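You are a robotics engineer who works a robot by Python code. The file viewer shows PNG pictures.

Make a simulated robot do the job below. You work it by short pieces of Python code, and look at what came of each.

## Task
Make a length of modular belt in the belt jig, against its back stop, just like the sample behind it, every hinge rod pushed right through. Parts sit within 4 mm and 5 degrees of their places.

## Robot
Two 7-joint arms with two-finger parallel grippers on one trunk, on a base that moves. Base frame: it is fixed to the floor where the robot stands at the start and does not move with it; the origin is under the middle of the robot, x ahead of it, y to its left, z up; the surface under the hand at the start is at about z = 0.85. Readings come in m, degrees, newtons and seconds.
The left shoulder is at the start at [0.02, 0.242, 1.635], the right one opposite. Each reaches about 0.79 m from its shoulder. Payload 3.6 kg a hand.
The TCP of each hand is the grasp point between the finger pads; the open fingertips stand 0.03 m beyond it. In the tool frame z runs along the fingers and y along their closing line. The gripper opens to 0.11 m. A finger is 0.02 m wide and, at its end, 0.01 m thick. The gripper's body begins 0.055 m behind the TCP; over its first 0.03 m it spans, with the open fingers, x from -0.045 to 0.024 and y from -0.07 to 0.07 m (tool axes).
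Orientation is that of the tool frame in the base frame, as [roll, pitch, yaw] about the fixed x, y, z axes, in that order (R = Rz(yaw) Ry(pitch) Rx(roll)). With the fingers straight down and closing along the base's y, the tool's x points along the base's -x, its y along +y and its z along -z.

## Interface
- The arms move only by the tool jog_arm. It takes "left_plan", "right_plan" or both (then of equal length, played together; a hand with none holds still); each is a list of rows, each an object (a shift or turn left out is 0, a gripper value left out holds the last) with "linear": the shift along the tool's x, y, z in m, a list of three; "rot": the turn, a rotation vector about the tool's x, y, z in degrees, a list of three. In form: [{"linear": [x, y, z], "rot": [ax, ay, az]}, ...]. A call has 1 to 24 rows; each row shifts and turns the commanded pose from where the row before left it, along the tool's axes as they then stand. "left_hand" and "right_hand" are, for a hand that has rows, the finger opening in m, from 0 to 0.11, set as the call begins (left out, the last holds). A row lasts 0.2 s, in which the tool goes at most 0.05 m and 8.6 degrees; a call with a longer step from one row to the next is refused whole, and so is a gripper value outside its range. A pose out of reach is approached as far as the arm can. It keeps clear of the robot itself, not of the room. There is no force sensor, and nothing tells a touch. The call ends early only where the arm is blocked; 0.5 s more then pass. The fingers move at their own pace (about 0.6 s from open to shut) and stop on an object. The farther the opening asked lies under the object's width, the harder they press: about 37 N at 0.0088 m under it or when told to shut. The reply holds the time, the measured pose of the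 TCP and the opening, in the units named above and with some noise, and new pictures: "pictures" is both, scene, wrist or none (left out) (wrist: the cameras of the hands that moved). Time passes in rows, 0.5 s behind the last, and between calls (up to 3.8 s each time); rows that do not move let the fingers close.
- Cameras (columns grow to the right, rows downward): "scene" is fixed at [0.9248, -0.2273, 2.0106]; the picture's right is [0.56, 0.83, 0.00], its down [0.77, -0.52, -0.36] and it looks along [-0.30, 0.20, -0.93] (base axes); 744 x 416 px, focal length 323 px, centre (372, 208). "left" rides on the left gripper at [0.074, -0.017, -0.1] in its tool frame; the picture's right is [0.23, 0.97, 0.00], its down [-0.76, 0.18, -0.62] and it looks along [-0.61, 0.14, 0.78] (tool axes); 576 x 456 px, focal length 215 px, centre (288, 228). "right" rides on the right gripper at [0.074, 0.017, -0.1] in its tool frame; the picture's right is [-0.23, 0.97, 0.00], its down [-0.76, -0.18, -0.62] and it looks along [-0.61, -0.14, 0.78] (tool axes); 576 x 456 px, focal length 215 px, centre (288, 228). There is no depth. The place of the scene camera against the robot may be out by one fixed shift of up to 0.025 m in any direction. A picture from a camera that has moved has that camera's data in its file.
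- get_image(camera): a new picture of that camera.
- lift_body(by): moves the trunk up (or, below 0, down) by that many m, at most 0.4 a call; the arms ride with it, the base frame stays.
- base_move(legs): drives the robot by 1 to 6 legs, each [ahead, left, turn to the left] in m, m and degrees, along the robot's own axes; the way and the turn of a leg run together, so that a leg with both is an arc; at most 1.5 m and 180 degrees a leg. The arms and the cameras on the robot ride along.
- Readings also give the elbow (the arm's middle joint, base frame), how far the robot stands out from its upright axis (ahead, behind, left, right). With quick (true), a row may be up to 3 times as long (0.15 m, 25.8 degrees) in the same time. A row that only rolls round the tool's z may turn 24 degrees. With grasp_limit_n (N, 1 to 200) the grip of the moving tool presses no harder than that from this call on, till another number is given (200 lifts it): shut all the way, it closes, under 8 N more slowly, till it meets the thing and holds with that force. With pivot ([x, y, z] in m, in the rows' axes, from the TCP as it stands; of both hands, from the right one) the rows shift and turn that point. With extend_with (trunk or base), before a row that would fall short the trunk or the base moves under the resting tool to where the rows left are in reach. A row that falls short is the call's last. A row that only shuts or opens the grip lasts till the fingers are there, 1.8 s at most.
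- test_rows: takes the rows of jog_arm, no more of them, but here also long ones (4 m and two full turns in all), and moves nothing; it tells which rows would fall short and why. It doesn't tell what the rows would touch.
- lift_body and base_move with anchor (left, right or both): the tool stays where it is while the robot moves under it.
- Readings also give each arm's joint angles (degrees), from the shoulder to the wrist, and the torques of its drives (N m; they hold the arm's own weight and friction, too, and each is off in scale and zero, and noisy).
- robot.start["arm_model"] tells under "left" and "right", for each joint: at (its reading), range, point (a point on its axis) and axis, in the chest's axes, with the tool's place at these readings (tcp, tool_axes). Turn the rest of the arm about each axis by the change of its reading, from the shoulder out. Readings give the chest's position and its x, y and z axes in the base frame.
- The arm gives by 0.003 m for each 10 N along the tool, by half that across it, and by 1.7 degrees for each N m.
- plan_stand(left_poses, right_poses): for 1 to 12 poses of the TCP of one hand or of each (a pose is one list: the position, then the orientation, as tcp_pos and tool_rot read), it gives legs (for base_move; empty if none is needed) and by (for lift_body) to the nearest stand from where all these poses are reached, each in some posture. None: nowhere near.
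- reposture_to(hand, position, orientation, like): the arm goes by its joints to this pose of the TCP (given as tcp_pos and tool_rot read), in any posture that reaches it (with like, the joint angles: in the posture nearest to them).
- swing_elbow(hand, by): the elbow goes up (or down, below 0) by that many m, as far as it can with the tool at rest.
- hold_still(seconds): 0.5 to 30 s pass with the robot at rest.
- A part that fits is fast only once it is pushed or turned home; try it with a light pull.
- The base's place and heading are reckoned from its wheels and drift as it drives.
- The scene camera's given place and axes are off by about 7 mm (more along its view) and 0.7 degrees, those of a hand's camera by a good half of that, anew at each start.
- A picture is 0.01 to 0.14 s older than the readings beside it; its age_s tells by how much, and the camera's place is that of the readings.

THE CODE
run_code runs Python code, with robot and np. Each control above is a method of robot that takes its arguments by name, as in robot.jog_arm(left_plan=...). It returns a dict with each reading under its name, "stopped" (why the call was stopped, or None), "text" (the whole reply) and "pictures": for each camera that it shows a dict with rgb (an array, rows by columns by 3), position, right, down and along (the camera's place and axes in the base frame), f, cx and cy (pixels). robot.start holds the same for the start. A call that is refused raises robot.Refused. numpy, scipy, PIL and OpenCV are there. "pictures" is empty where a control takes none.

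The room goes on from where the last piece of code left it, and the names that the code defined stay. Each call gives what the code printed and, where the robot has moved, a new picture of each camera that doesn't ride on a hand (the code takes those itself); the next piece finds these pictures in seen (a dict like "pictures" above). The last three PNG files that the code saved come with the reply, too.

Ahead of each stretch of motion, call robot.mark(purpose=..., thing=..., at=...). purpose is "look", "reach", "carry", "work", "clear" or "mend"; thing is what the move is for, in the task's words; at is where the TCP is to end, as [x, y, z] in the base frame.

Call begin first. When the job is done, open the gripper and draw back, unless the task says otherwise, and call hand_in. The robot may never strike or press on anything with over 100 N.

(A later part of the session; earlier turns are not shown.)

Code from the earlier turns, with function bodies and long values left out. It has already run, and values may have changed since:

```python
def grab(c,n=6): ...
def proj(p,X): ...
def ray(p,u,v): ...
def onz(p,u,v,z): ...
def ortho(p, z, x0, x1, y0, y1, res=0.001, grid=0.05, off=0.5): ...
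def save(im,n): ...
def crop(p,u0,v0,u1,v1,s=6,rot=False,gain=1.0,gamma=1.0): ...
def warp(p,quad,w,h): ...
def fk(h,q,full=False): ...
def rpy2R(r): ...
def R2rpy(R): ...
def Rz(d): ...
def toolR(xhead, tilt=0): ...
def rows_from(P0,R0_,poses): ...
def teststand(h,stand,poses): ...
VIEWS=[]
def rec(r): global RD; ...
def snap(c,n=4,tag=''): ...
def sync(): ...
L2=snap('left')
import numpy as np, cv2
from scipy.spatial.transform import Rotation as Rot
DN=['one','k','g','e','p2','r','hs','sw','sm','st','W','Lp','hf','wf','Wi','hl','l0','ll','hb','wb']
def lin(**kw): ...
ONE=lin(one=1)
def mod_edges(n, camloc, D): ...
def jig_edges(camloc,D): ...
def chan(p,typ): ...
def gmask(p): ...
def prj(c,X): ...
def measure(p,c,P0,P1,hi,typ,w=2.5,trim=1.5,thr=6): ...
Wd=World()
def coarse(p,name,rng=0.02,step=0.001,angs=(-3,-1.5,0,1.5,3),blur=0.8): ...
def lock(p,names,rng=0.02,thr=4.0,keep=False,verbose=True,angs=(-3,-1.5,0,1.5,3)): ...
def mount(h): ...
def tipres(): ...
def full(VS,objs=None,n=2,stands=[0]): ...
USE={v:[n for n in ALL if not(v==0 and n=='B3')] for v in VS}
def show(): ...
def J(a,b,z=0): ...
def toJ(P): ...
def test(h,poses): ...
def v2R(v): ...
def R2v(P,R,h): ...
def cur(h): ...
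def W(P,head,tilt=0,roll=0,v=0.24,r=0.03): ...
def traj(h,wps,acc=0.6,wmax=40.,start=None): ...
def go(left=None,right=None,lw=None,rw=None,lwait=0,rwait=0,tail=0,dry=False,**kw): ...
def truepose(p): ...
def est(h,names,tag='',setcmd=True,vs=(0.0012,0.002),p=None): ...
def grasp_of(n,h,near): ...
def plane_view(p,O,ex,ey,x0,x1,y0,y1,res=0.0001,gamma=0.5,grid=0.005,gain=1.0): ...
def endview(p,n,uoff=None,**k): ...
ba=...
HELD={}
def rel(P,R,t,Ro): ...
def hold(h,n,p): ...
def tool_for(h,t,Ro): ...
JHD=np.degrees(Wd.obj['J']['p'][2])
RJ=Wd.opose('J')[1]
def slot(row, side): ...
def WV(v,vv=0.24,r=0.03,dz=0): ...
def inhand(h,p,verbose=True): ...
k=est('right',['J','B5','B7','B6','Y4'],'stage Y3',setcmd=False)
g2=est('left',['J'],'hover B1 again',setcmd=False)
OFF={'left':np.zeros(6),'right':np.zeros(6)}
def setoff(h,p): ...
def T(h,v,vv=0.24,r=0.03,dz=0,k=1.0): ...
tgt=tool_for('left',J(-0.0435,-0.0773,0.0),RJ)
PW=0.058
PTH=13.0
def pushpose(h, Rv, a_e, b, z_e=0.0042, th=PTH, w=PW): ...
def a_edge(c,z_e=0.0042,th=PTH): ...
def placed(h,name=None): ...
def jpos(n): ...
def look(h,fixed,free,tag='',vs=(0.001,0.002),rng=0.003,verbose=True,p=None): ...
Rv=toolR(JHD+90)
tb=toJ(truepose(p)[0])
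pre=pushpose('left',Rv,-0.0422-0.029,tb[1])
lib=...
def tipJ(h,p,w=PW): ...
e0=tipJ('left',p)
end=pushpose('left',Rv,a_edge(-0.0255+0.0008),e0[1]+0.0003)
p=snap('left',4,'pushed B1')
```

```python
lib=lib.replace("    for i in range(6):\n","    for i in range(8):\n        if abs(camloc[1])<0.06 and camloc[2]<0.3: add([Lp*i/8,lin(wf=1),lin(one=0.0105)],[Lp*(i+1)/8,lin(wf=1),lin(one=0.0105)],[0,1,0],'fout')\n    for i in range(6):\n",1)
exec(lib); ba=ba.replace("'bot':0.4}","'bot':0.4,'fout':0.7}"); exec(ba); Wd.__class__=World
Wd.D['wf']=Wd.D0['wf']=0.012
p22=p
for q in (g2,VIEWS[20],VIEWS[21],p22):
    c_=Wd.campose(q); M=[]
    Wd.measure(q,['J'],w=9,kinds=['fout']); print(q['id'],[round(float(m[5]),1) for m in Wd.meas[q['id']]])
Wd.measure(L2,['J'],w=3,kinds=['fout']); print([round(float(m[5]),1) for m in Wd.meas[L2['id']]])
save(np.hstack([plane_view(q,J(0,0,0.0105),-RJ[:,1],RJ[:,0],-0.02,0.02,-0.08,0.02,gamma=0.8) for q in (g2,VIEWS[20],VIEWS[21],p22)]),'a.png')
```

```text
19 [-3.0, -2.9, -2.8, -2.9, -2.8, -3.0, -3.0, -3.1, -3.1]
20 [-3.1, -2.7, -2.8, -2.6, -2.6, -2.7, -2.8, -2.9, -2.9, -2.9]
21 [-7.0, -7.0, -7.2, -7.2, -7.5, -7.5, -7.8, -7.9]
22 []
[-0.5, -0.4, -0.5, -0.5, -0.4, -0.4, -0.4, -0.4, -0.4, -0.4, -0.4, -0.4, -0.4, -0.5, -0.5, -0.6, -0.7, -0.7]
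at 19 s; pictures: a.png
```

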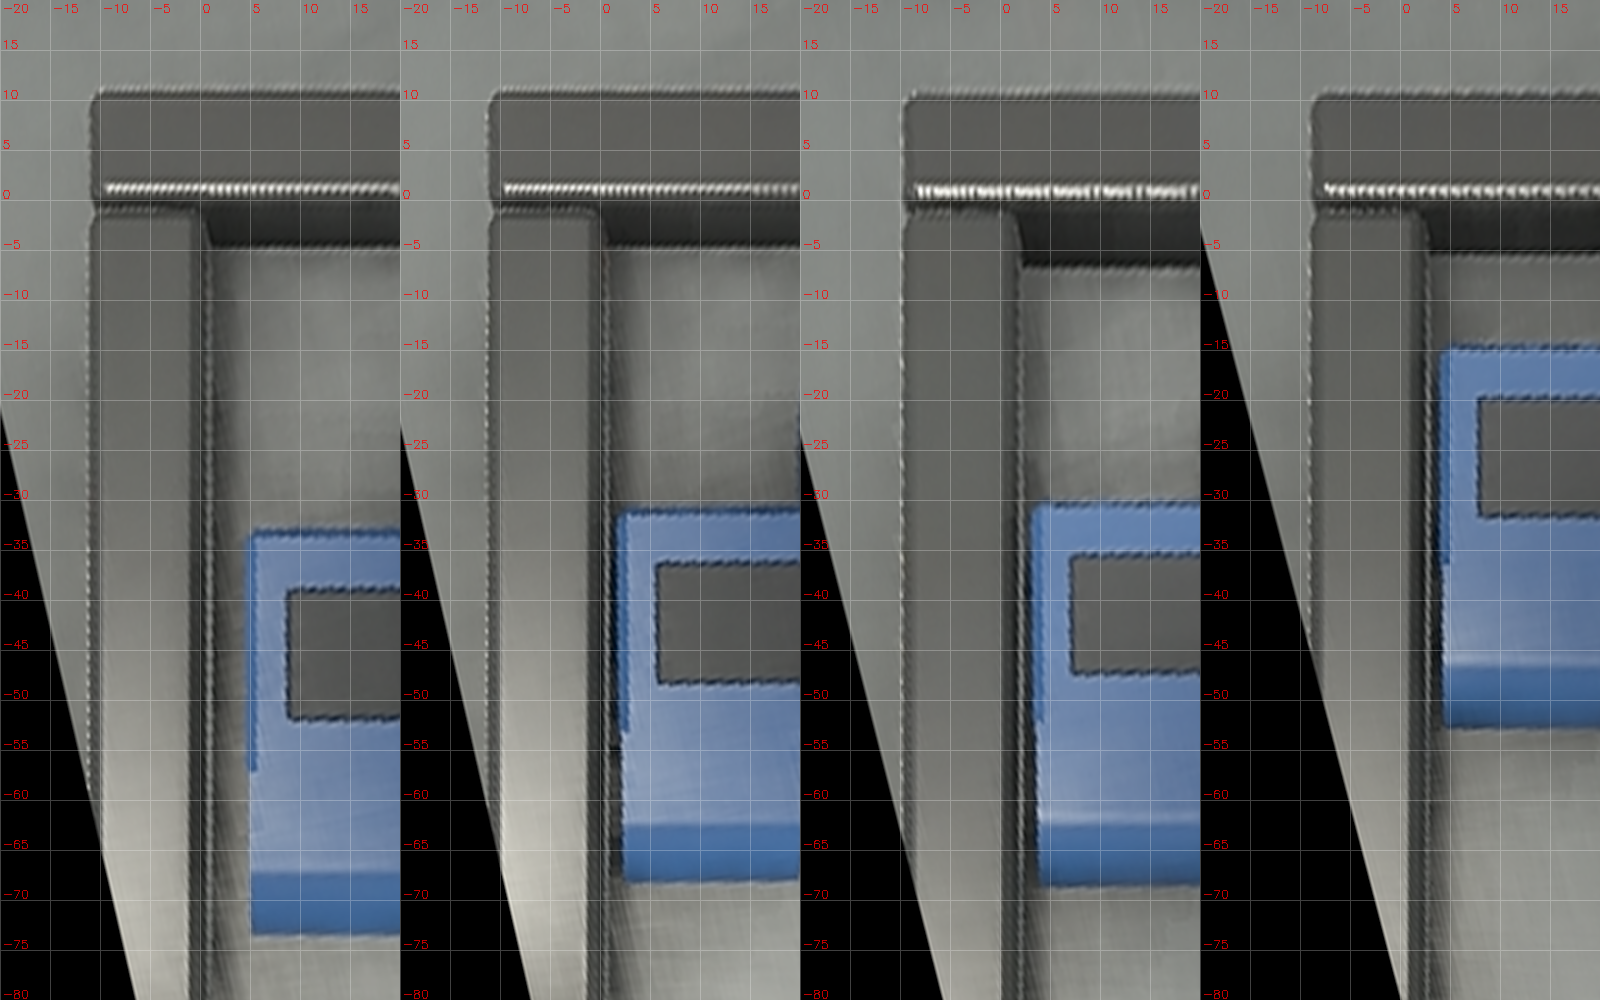

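```python
Wd.D['wf']=Wd.D0['wf']=0.011
Wd.vn[22][:3]+=RJ[:,1]*0.0022; Wd.obj['B1j']['p'][:2]+=RJ[:2,1]*0.0022
look('left',['J'],['B1j'],p=p22,vs=(0.002,0.002))
def gpose(h,n,near,tilt=0):
    g,hd=grasp_of(n,h,near); R=toolR(hd,tilt); t=np.radians(abs(tilt))
    # lowest pad corner 2.2 mm over the table; the pad's lowest part at the module's middle
    P=np.array([*g,Wd.Z['T']+0.0022+0.0098*np.sin(t)])-R[:,2]*0.025
    if tilt: P=P-np.array([np.cos(np.radians(hd)),np.sin(np.radians(hd)),0])*0.0098*np.cos(t)*min(1,np.sin(t)*1.5)*0
    return np.array([*P,hd,tilt,0])
def leave(h):
    c=cur(h); v=c.copy(); v[:3]+=-0.003*RJ[:,0]+[0,0,0.006]; u=c.copy(); u[:3]+=-0.003*RJ[:,0]+[0,0,0.05]; u[5]*=0.7
    return [WV(v,0.06,0.004),WV(u,0.2,0.03)]
def reach(h,n,near,tilt=0,k=0.7):
    g=gpose(h,n,near,tilt)
    return [T(h,g,0.24,0.035,dz=0.075,k=k),T(h,g,0.1,k=k)]
def hover(h,c,b,side):
    return tool_for(h,J(c-0.003,b+(-0.005 if side=='L' else 0.005),0.012),RJ)
wl=leave('left')+reach('left','Y1',60,k=0.5)
hv=hover('right',-0.054,-0.1912,'R')
wr=[T('right',hv,0.2,0.02,dz=0.025),T('right',hv,0.08)]
print(go(wl,wr,rwait=4,dry=True))
robot.mark(purpose='carry',thing='yellow module of row 1 (left hand reaches for the next one)',at=hv[:3].tolist())
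go(wl,wr,lw=0.066,rwait=4)
pl=look('left',['Y1','B1','Y2','B2'][:1]+['Y2','B2','J'],[],'at Y1')
pr=look('right',['J','B1j'],[],'hover Y3'); inhand('right',pr)
save(Wd.draw(pl,['J','Y1','Y2','B2']),'a.png');save(Wd.draw(pr,['J','H','B1j']),'b.png')
```

```text
view 22 n 112 vn [1.  2.3 0.6] [ 0.02 -0.03 -0.08] off [-3.58 -0.25  0.64 -0.13 -0.16  0.73]
   B1j [-2.651e+01 -7.738e+01  7.000e-02] 92
left (12 rows): every row is in reach; right (12 rows): every row is in reach
t=22.1 left rows=12 err mm [-2.6 -0.7 -0.2] deg [ 0.05 -0.07 -0.18] w 0.0658 q [28.0, 39.0, -57.3, 92.7, 71.6, -93.0, -66.1] chest z 1.3739
t=22.1 right rows=12 err mm [-3.4 -0.4 -5.2] deg [0.2  0.16 0.25] w 0.0511 q [40.0, 3.3, -48.6, 65.2, 64.9, -109.9, -13.8] chest z 1.3739
view 23 n 64 vn [ 1.4  1.4 -0.2] [ 0.16  0.07 -0.17] off [-1.09 -1.51 -1.27 -0.27 -0.08  0.18]
view 24 n 53 vn [ 1.3 -1.3  2.4] [-0.21 -0.07 -0.25] off [-3.19 -1.46 -4.12  0.07 -0.04 -0.01]
n 44 med 0.103 {24: 0.1}
in hand Y3 score 13.3 [ 1.5  0.1 25.9] moved [ 0.2  0.  -0.4] [0.12 0.19 0.02] sd [0.11 0.27 0.12 0.34 0.35 0.5 ]
  module in jig frame [ -62.4 -187.1   10.6] [-0.58 -0.25 -0.18]
at 22 s; pictures: scene, a.png, b.png
```

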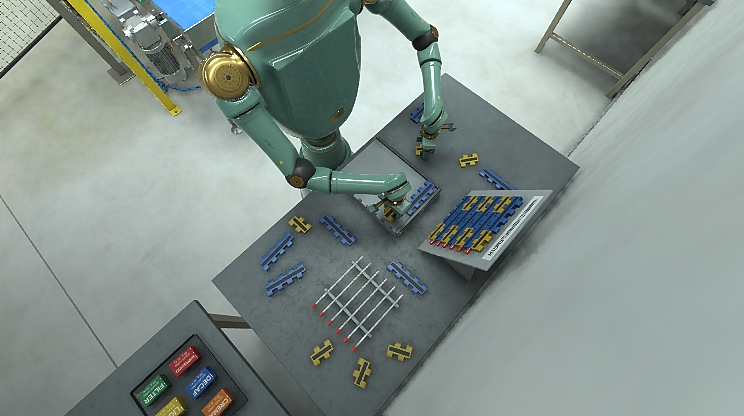

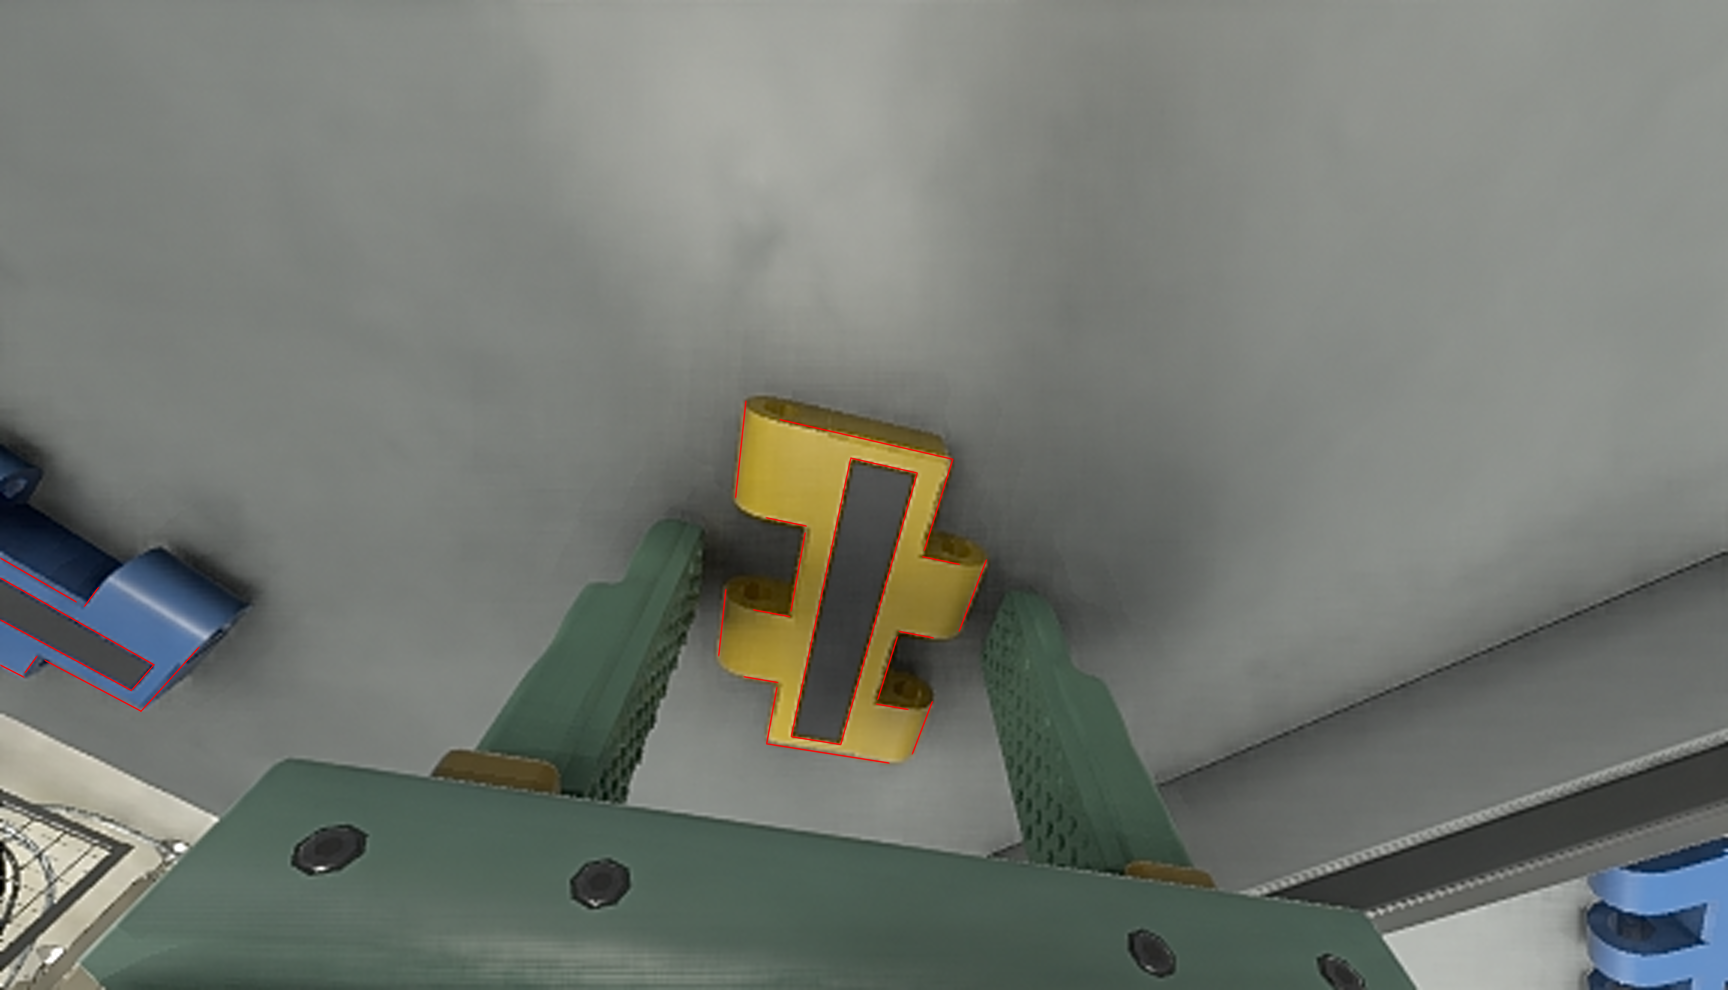

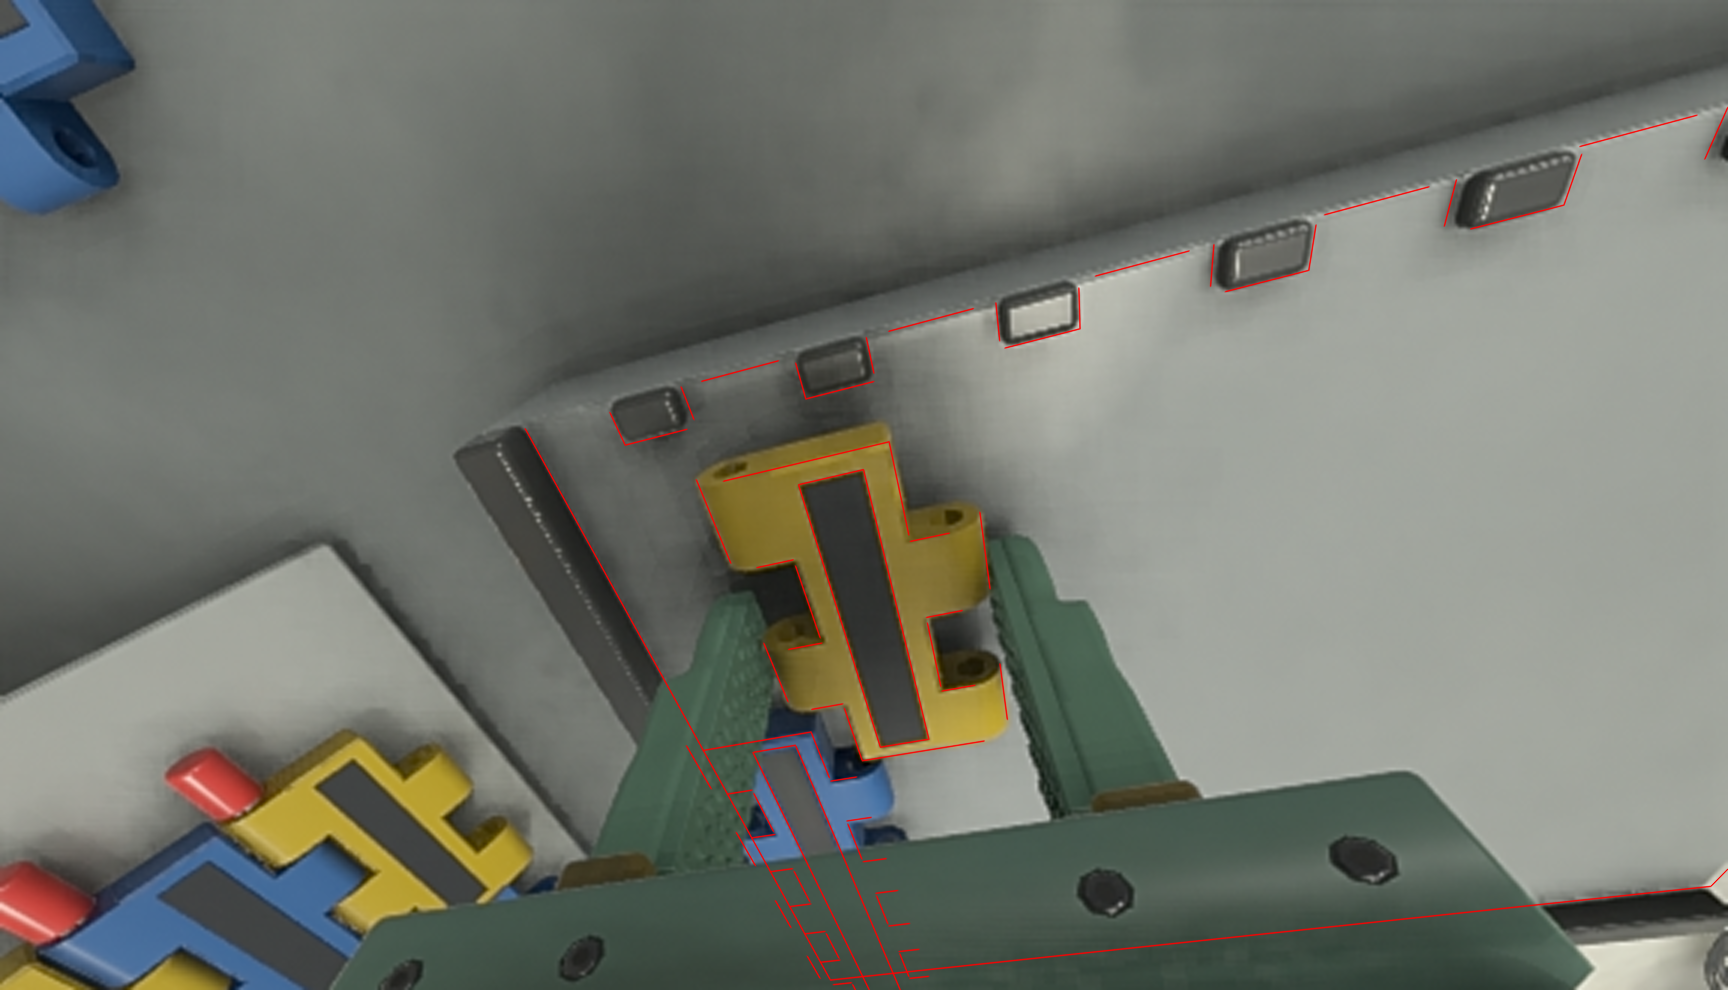

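```python
i0=lib.index('def jig_edges'); i1=lib.index('def chan')
lib=lib[:i0]+r'''def sil(cs,cz,s0,sgn,h,rho):
    # rounded bar with a face at s0 whose outward normal is sgn; returns offsets (ds, top?, dz) of its silhouette
    top=(cs-s0)*sgn<0
    c=np.array([s0-sgn*rho,h-rho if top else rho]); d=np.array([cs,cz])-c; d/=np.linalg.norm(d)
    m=np.array([d[1],-d[0]])*sgn
    return -sgn*rho+rho*m[0],top,(-rho if top else rho)+rho*m[1]
def jig_edges(camloc,D):
    E=[]; Z=0*ONE; ca,cb,cz=camloc; RH=0.0015; RL=0.0013
    def add(p,q,hi,kind): E.append((np.array([p,q]),np.array(hi,float),kind))
    def edge(cs,s0,sgn,hn,rho):
        ds,top,dz=sil(cs,cz,s0@np.array([D[n] for n in DN]),sgn,D[hn],rho)
        return s0+ds*ONE,(lin(**{hn:1}) if top else Z)+dz*ONE
    Lp=lin(Lp=-1); W=lin(W=-1)
    for i in range(8):
        if cb<=-0.025:
            s,z=edge(cb,Z,-1,'hf',RH); add([Lp*i/8,s,z],[Lp*(i+1)/8,s,z],[0,-1,0],'fence')
        if abs(cb)<0.06 and cz<0.3:
            s,z=edge(cb,lin(wf=1),1,'hf',RH); add([Lp*i/8,s,z],[Lp*(i+1)/8,s,z],[0,1,0],'fout')
    for i in range(6):
        if ca<-0.02:
            s,z=edge(ca,Z,-1,'hf',RH); add([s,W*i/6,z],[s,W*(i+1)/6,z],[-1,0,0],'back')
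        add([Lp,W*i/6,Z],[Lp,W*(i+1)/6,Z],[1,0,0],'front')
    for i in range(7):
        a0=lin(l0=-1,p2=-2*i); Wi=lin(Wi=-1)
        if cb<-0.24 and cz<0.3: pass
        else: add([a0-0.027*ONE if i<6 else Lp,W,Z],[a0-0.011*ONE,W,Z],[0,1,0],'redge')
        s,z=edge(cb,Wi,1,'hl',RL); add([a0-lin(ll=1)+0.001*ONE,s,z],[a0+lin(ll=1)-0.001*ONE,s,z],[0,1,0],'lug')
        for sg in (1,-1):
            s,z=edge(ca,a0+sg*lin(ll=1),sg,'hl',RL); add([s,Wi-0.0008*ONE,z],[s,Wi-0.0052*ONE,z],[sg,0,0],'lugend')
    return E
'''+lib[i1:]
exec(lib)
Wd.obj['J']['p'][:2]+=-0.0009*(RJ[:2,0]+RJ[:2,1]); Wd.D['wf']=Wd.D0['wf']=0.012; Wd.D['Wi']=0.229; Wd.D['W']=0.236; Wd.D['l0']=0.026; Wd.D['hl']=Wd.D0['hl']=0.006; Wd.D['Lp']=0.32
USE[19]=USE[20]=['J']; USE[21]=['J']; USE[22]=['J','B1j']; USE[24]=['J','B1j','B7']; USE[18]=['J','B5','B7']; USE[23]=['Y1','B2']
VS=[0,1,2,3,4,6,7,11,12,13,14,15,16,18,19,20,21,22,23,24]
DM=['k','g','e','p2','hs','sw','sm','W','Lp','Wi','l0','ll','hl','wf']
full(VS,n=3); show()
JHD=np.degrees(Wd.obj['J']['p'][2]); RJ=Wd.opose('J')[1]; print(Wd.obj['J']['p'][:2],JHD,jpos('B1j'))
print([(q[1],round(float(s)*1000,2)) for q,s in zip(Wd.par,Wd.sd) if isinstance(q[1],str)])
for v in VS[1:]:
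    P,R=truepose(VIEWS[v]); print(v,VIEWS[v]['cam'],np.round(Wd.vn[v][:3]*1000,1),np.round(np.degrees(Wd.vn[v][3:]),2),'true-reading',np.round((P-VIEWS[v]['tcp'])*1000,1))
inhand('right',pr)
save(Wd.draw(pr,['J','H','B1j'],box=(130,20,560,300),sc=4),'b.png')
save(plane_view(pr,J(0,0,0.0045),-RJ[:,0],-RJ[:,1],-0.01,0.16,0.215,0.245,gamma=0.8),'a.png')
```

```text
n 2998 med 0.055 {0: 0.05, 1: 0.06, 2: 0.04, 3: 0.04, 4: 0.05, 6: 0.04, 7: 0.07, 11: 0.05, 12: 0.08, 13: 0.06, 14: 0.06, 15: 0.06, 16: 0.07, 18: 0.06, 19: 0.02, 20: 0.05, 21: 0.02, 22: 0.07, 23: 0.09, 24: 0.06}
{'k': 18.93, 'g': 0.71, 'e': 0.44, 'p2': 18.9, 'r': 6.5, 'hs': 11.29, 'sw': 5.95, 'sm': 4.08, 'st': 0.1, 'W': 236.09, 'Lp': 319.49, 'hf': 12.0, 'wf': 11.88, 'Wi': 229.32, 'hl': 5.96, 'l0': 26.93, 'll': 6.87, 'hb': 12.0, 'wb': 10.0}
{'T': 0.8543, 'P': 0.8935}
left [2.6 1.  1.6] [0.08 0.   0.2 ] [0.18 0.18 0.13]
right [-1.4 -1.1 -0.4] [-0.08 -0.37 -0.01] [0.25 0.25 0.3 ]
scene [5.7 3.8 2. ] [-0.38 -0.16 -0.79] [0.25 0.3  0.09]
{0: array([-1.48,  2.93,  0.54])}
[0.64886253 0.25611867] 12.991977177883332 [-2.58687787e+01 -7.64300666e+01  6.23081033e-02]
[('k', 0.02), ('g', 0.03), ('e', 0.05), ('p2', 0.03), ('hs', 0.04), ('sw', 0.02), ('sm', 0.05), ('W', 0.38), ('Lp', 0.44), ('Wi', 0.35), ('l0', 0.24), ('ll', 0.15), ('hl', 0.43), ('wf', 0.25), ('T', 0.38), ('P', 0.42)]
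1 left [-0.2 -0.  -0.2] [-0.1   0.03  0.06] true-reading [-1.1  0.7 -1.4]
2 right [ 0.2  0.1 -0.4] [ 0.    0.06 -0.04] true-reading [1.8 1.3 0.2]
3 left [ 0.5 -0.6 -0.1] [0.06 0.04 0.03] true-reading [ 0.4 -0.5 -0.9]
4 right [-0.6  0.7 -0.7] [-0.05  0.03  0.08] true-reading [-0.7 -0.5  0.4]
6 left [-0.7 -0.2  0.1] [-0.01  0.11  0.04] true-reading [-1.2 -1.7  0.3]
7 right [-0.9 -0.  -0.2] [ 0.01 -0.04  0.05] true-reading [0.9 0.2 0.5]
11 left [ 0.  -0.2  0.8] [-0.03 -0.03 -0.05] true-reading [ 1.1 -1.1 -0.7]
12 right [ 0.2  1.3 -0.5] [ 0.07 -0.08  0.02] true-reading [ 1.  -0.2  1.1]
13 left [-0.1 -0.9 -0.3] [-0.06  0.06  0.04] true-reading [-0.7 -2.1 -0.3]
14 right [ 0.2  0.1 -0.8] [-0.03  0.01  0.02] true-reading [ 0.5 -0.4  0.9]
15 left [-0.2 -1.1  1. ] [-0.02 -0.01  0.07] true-reading [ 1.  -1.1  0.4]
16 right [-0.8 -0.8 -0.4] [-0.01 -0.02  0.09] true-reading [ 1.1 -0.3 -0. ]
18 right [ 0.4 -1.5 -0.6] [-0.09 -0.07 -0.09] true-reading [-1.1 -0.8  0.7]
19 left [-1.1 -0.1 -0.2] [-0.01  0.05 -0.03] true-reading [ 0.2 -1.  -0.1]
20 left [-0.1  0.2  0.5] [-0.    0.01  0.03] true-reading [-0.4 -0.1 -0.8]
21 left [1.  0.4 0.3] [ 0.04 -0.05 -0.01] true-reading [ 1.4 -0.4  0.5]
22 left [0.3 2.4 0.3] [ 0.06 -0.02 -0.05] true-reading [ 1.7 -0.7 -1. ]
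23 left [ 0.7  1.4 -0. ] [-0.03  0.02 -0.11] true-reading [ 0.9 -1.2 -0.7]
24 right [ 1.2 -1.1  1.6] [-0.08  0.04 -0.1 ] true-reading [-0.3 -0.6  0.4]
n 44 med 0.106 {24: 0.11}
in hand Y3 score 13.2 [ 1.7  0.1 25.7] moved [ 0.2  0.  -0.2] [-0.01  0.01 -0.  ] sd [0.11 0.27 0.12 0.34 0.35 0.5 ]
  module in jig frame [ -61.4 -186.4   10.2] [-0.44 -0.16 -0.05]
at 22 s; pictures: b.png, a.png
```

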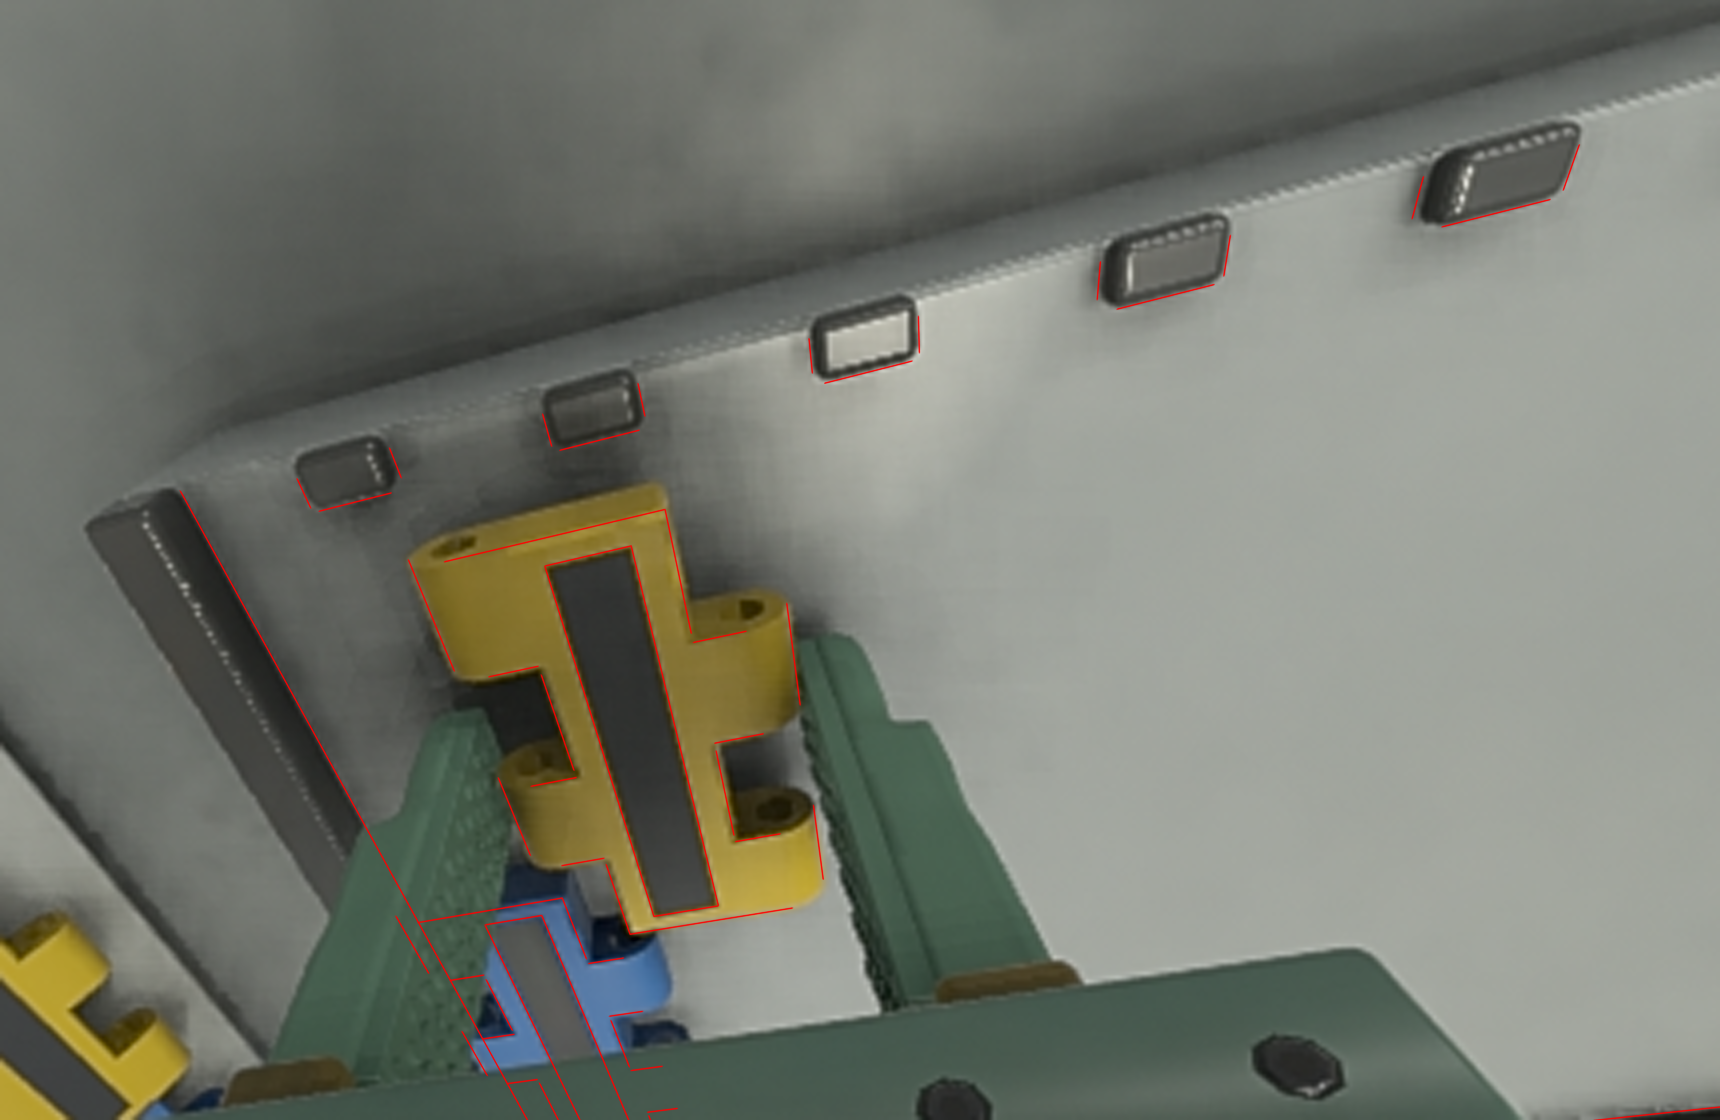

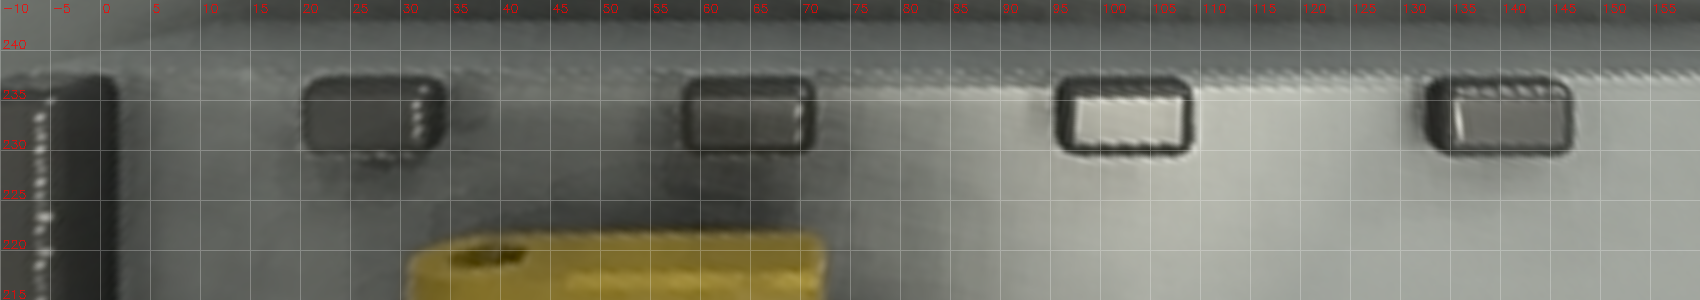

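```python
PITCH=0.03785
def slot(row,side):
    blue=(row%2==0)==(side=='L')
    return (-0.0259-PITCH*row, {('L',True):-0.0766,('L',False):-0.0388,('R',True):-0.1525,('R',False):-0.1903}[(side,blue)])
def anchor_inhand(h):
    # the module cannot have slid along the fingers: keep the height found at the grasp
    pass
setoff('right',pr); setoff('left',pl)
tgt=tool_for('right',J(-0.054,-0.1903,0.0),RJ); print(tgt,HELD['right'][1])
go(right=[T('right',tgt,0.03)])
p=look('right',['J','B1j'],[],'down Y3'); inhand('right',p)
save(Wd.draw(p,['J','H','B1j'],box=(130,20,560,300),sc=4),'b.png')
```

```text
[6.38644237e-01 5.99712321e-02 9.19263945e-01 2.82910829e+02
 5.12166241e-01 2.59887656e-01] [1.70100988e-03 6.11771343e-05 2.57485754e-02]
t=23.1 right rows=3 err mm [-2.5  0.1 -3.1] deg [-0.19 -0.1   0.2 ] w 0.0511 q [41.4, 2.6, -48.7, 60.8, 63.7, -106.3, -17.3] chest z 1.3738
view 25 n 37 vn [ 1.6 -1.6  0.6] [-0.11  0.09 -0.03] off [-1.72 -0.62 -2.7   0.14 -0.32 -0.  ]
n 44 med 0.074 {25: 0.07}
in hand Y3 score 13.5 [ 1.6 -0.  25.9] moved [-0.1 -0.1  0.1] [ 0.32  0.1  -0.06] sd [0.11 0.26 0.12 0.34 0.35 0.48]
  module in jig frame [ -51.9 -190.5    2. ] [-0.53 -0.4  -0.02]
at 23 s; pictures: scene, b.png
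```

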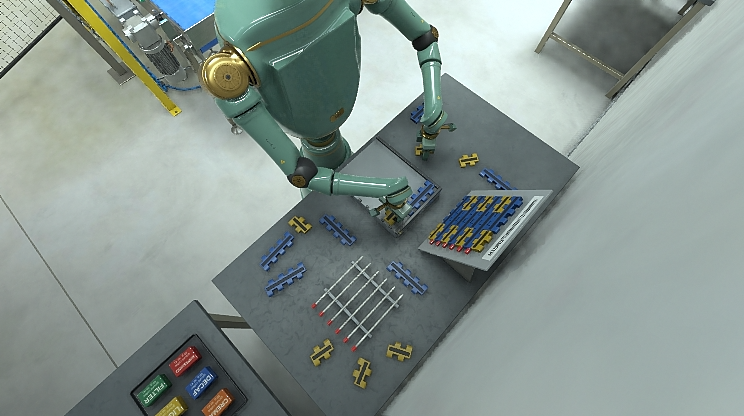

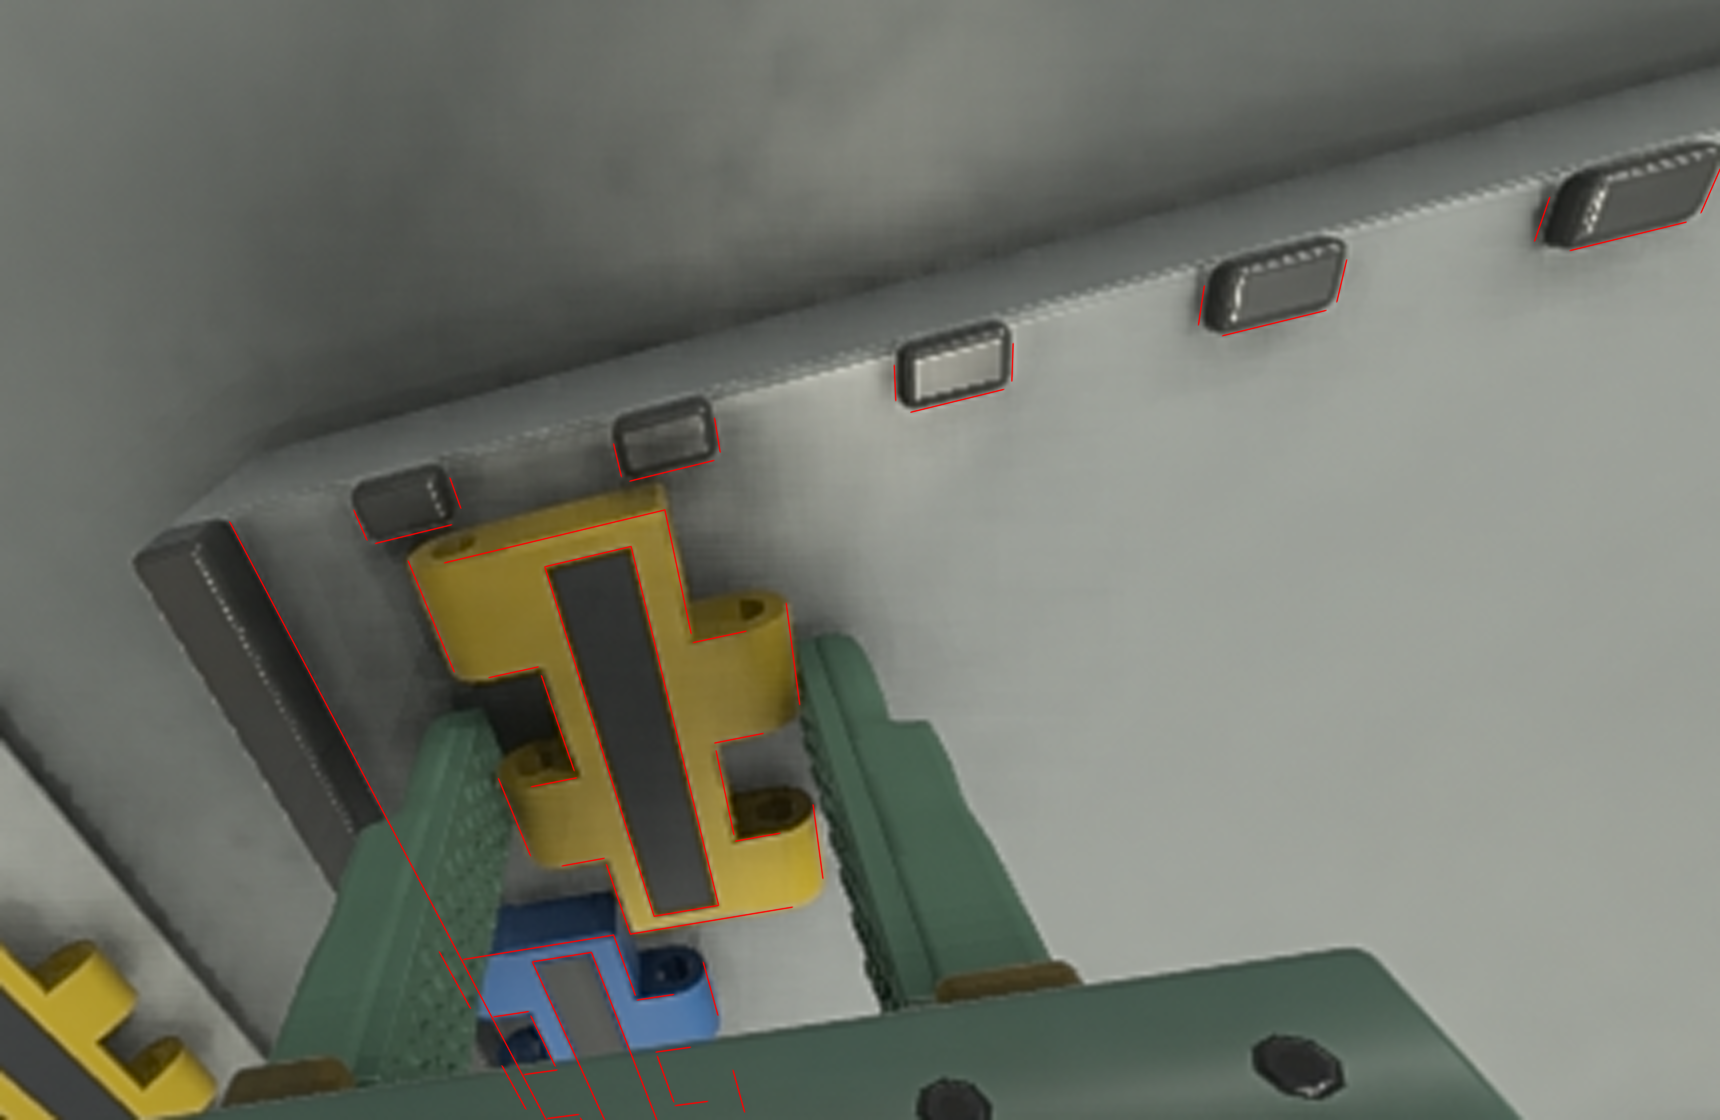

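```python
ba=ba.replace("[0.02,0.02,0.2,0.005,0.03,0.05][i]","[0.02,0.02,0.2,0.00002,0.01,0.01][i]"); exec(ba); Wd.__class__=World
HELD['right'][1][2]=0.0266; inhand('right',p)
nm=placed('right'); print(jpos(nm))
def upright(h): 
    return toolR(JHD+(90 if h=='left' else 270),TILT[h])
TILT={'left':0,'right':0}
def pushplan(h,p,nm,c_end,db=0.0):
    c,b,_=jpos(nm)/1000; Rv=upright(h); bt=tipJ(h,p,0.051)[1]
    pre=pushpose(h,Rv,c-0.0292,bt); end=pushpose(h,Rv,a_edge(c_end),bt+db)
    return [T(h,pre,0.06,0.003),T(h,end,0.035)],end
wr,end=pushplan('right',p,nm,-0.0259+0.0005)
robot.mark(purpose='work',thing='push yellow module of row 1 against the back stop',at=end[:3].tolist())
print(tipJ('right',p,0.051))
go(right=wr,rw=PW,rwait=2)
Wd.obj[nm]['p'][:2]=J(-0.026,-0.1903)[:2]
p=look('right',['J','B1j'],[nm],'pushed Y3',rng=0.004); print(tipJ('right',p))
save(Wd.draw(p,['J',nm,'B1j'],box=(130,20,560,300),sc=4),'b.png')
```

```text
n 44 med 0.124 {25: 0.12}
in hand Y3 score 13.5 [ 1.1 -0.1 26.6] moved [-0.5 -0.1 -0. ] [ 0.02 -0.47 -0.08] sd [0.09 0.11 0.12 0.02 0.25 0.38]
  module in jig frame [ -51.8 -190.     1.3] [-0.05 -0.42  0.07]
[-5.17611547e+01 -1.90007641e+02  6.66514557e-02]
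[-0.07738387 -0.18879096  0.00269453]
t=25.5 right rows=9 err mm [-10.   -0.6  -3.5] deg [-0.6   1.2   0.05] w 0.0607 q [39.7, 5.6, -51.7, 67.6, 53.9, -97.6, -16.7] chest z 1.374
view 26 n 50 vn [ 1.1 -1.5 -0.3] [-0.12  0.03 -0.01] off [-8.93 -1.96 -2.53  0.04 -0.3  -1.31]
   Y3j [ -30.57 -193.33    2.34] 8
[-0.05856072 -0.1884241   0.00489179]
at 26 s; pictures: scene, b.png
```

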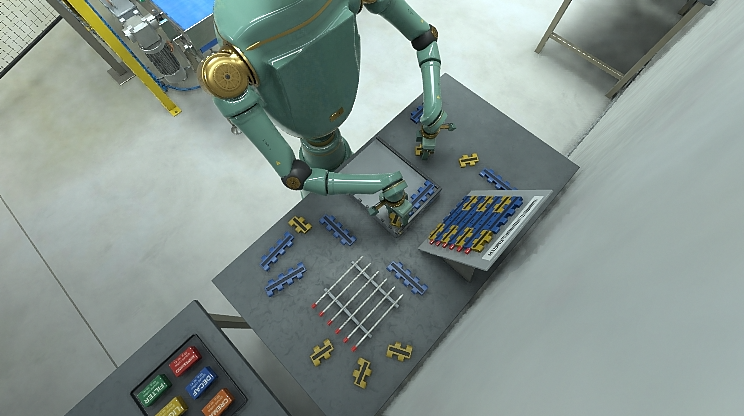

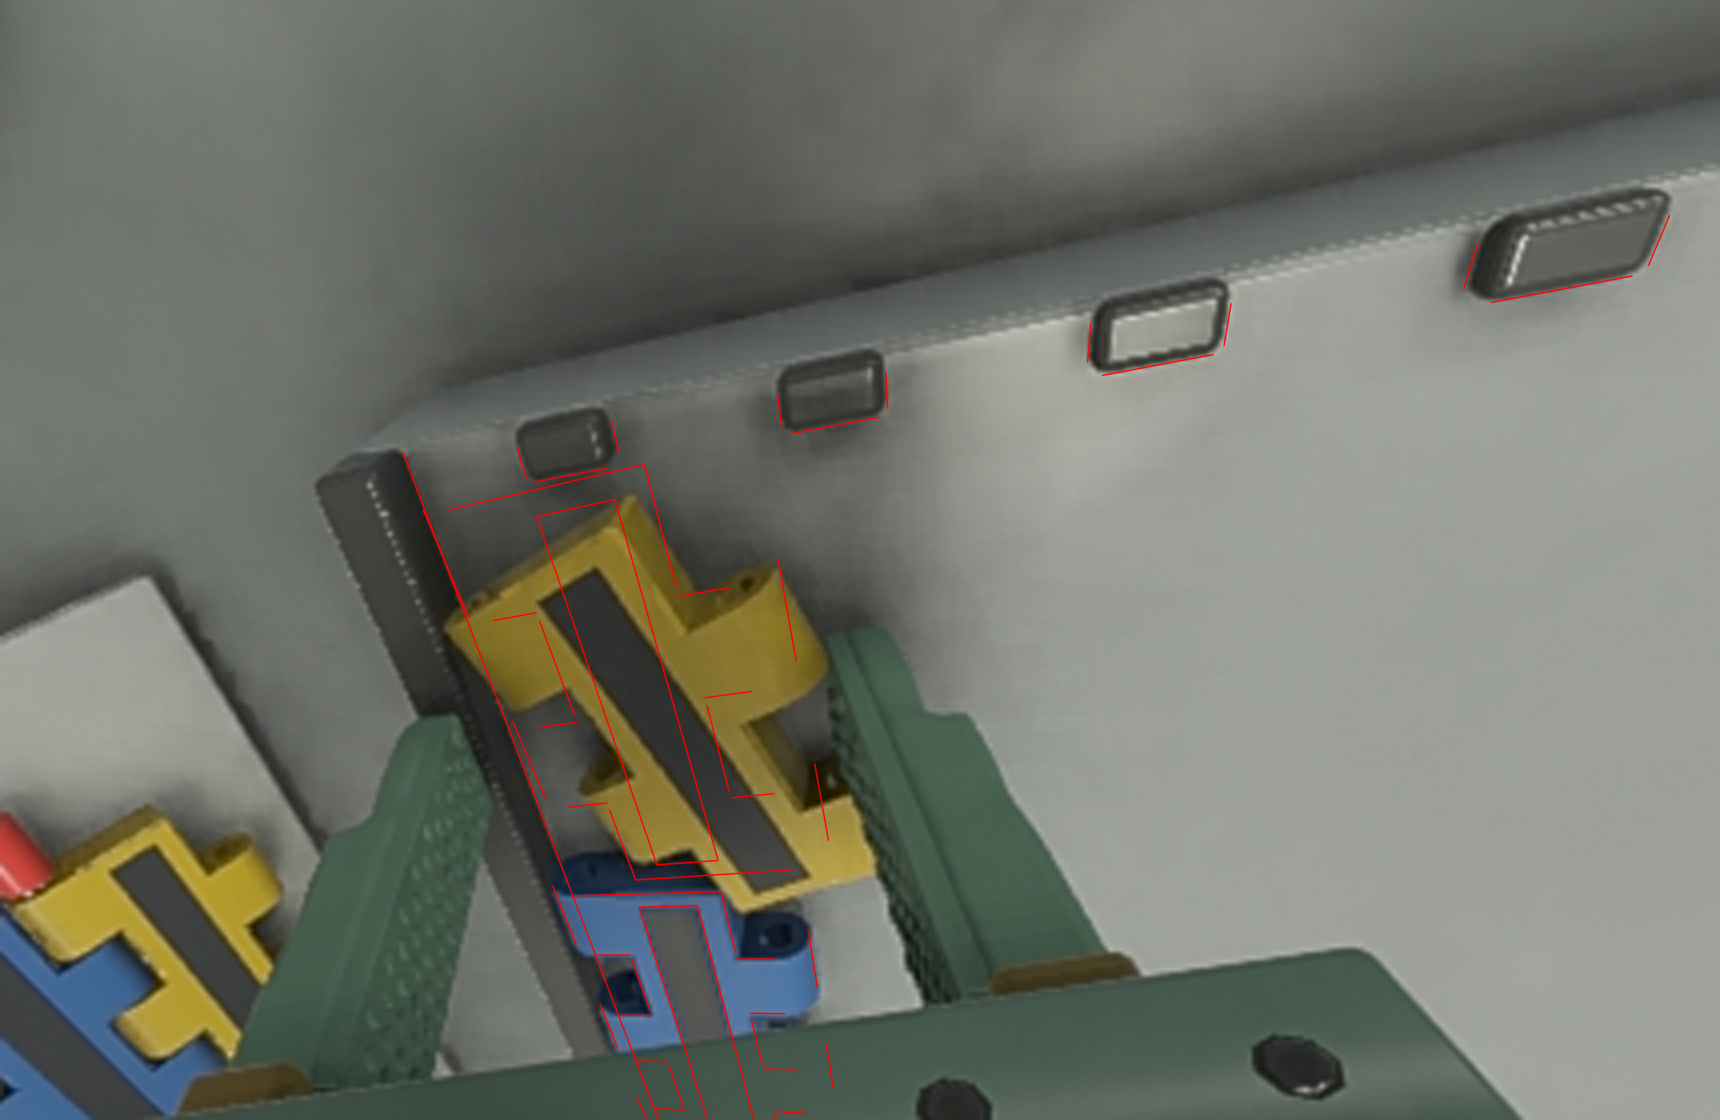

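```python
Wd.obj[nm]['p'][:2]=J(-0.035,-0.182)[:2]; Wd.obj[nm]['p'][2]=np.radians(JHD+18)
b=coarse(p,nm,0.008,0.0005,angs=np.arange(-8,8.1,1)); Wd.obj[nm]['p']+=b[1:]; print(b)
o_=OFF['right'].copy(); look('right',['J'],[nm,'B1j'],p=p,rng=0.001); OFF['right']=np.array([-0.002,-0.001,-0.003,0,0,0])
save(Wd.draw(p,['J',nm,'B1j'],box=(130,20,560,300),sc=4),'b.png')
KV,KU,KW=-0.0238,-0.00947,0.028
def kpose(n,near,ze=0.0022):
    t,Ro=Wd.opose(n); hd=np.degrees(Wd.obj[n]['p'][2])+180; hd=(hd-near+90)%180-90+near
    P=t+Rz(hd-180)@np.array([KV,KU,0.025+ze]); return np.array([*P,hd,0,0])
g=kpose(nm,200); print(g)
c_=cur('right'); v1=c_.copy(); v1[:3]+=-0.013*RJ[:,0]+[0,0,0.002]; v2=v1.copy(); v2[2]+=0.022
wr=[WV(v1,0.05,0.003),WV(v2,0.08,0.006),T('right',g,0.1,dz=0.024)]
gl=kpose('Y1',150); cl=cur('left'); print(gl)
wl=[WV(cl,0.1,0.006,dz=0.022),T('left',gl,0.1,dz=0.024)]
print(go(wl,wr,dry=True))
```

```text
(np.float64(13.650475961538453), np.float64(-0.000999999999999994), np.float64(-0.003499999999999996), np.float64(0.05235987755982989))
view 26 n 83 vn [ 1.  -1.5 -0.3] [-0.07 -0.01  0.02] off [-8.98 -1.91 -2.44  0.07 -0.26 -1.26]
   Y3j [ -36.68 -184.61   20.91] 41
   B1j [-25.92 -76.     0.21] 16
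[6.40155816e-01 4.68562709e-02 9.20701181e-01 2.13898356e+02
 0.00000000e+00 0.00000000e+00]
[  0.44669116   0.339161     0.88147991 144.48218761   0.
   0.        ]
left (14 rows): every row is in reach; right (14 rows): every row is in reach
at 26 s; pictures: scene, b.png
```

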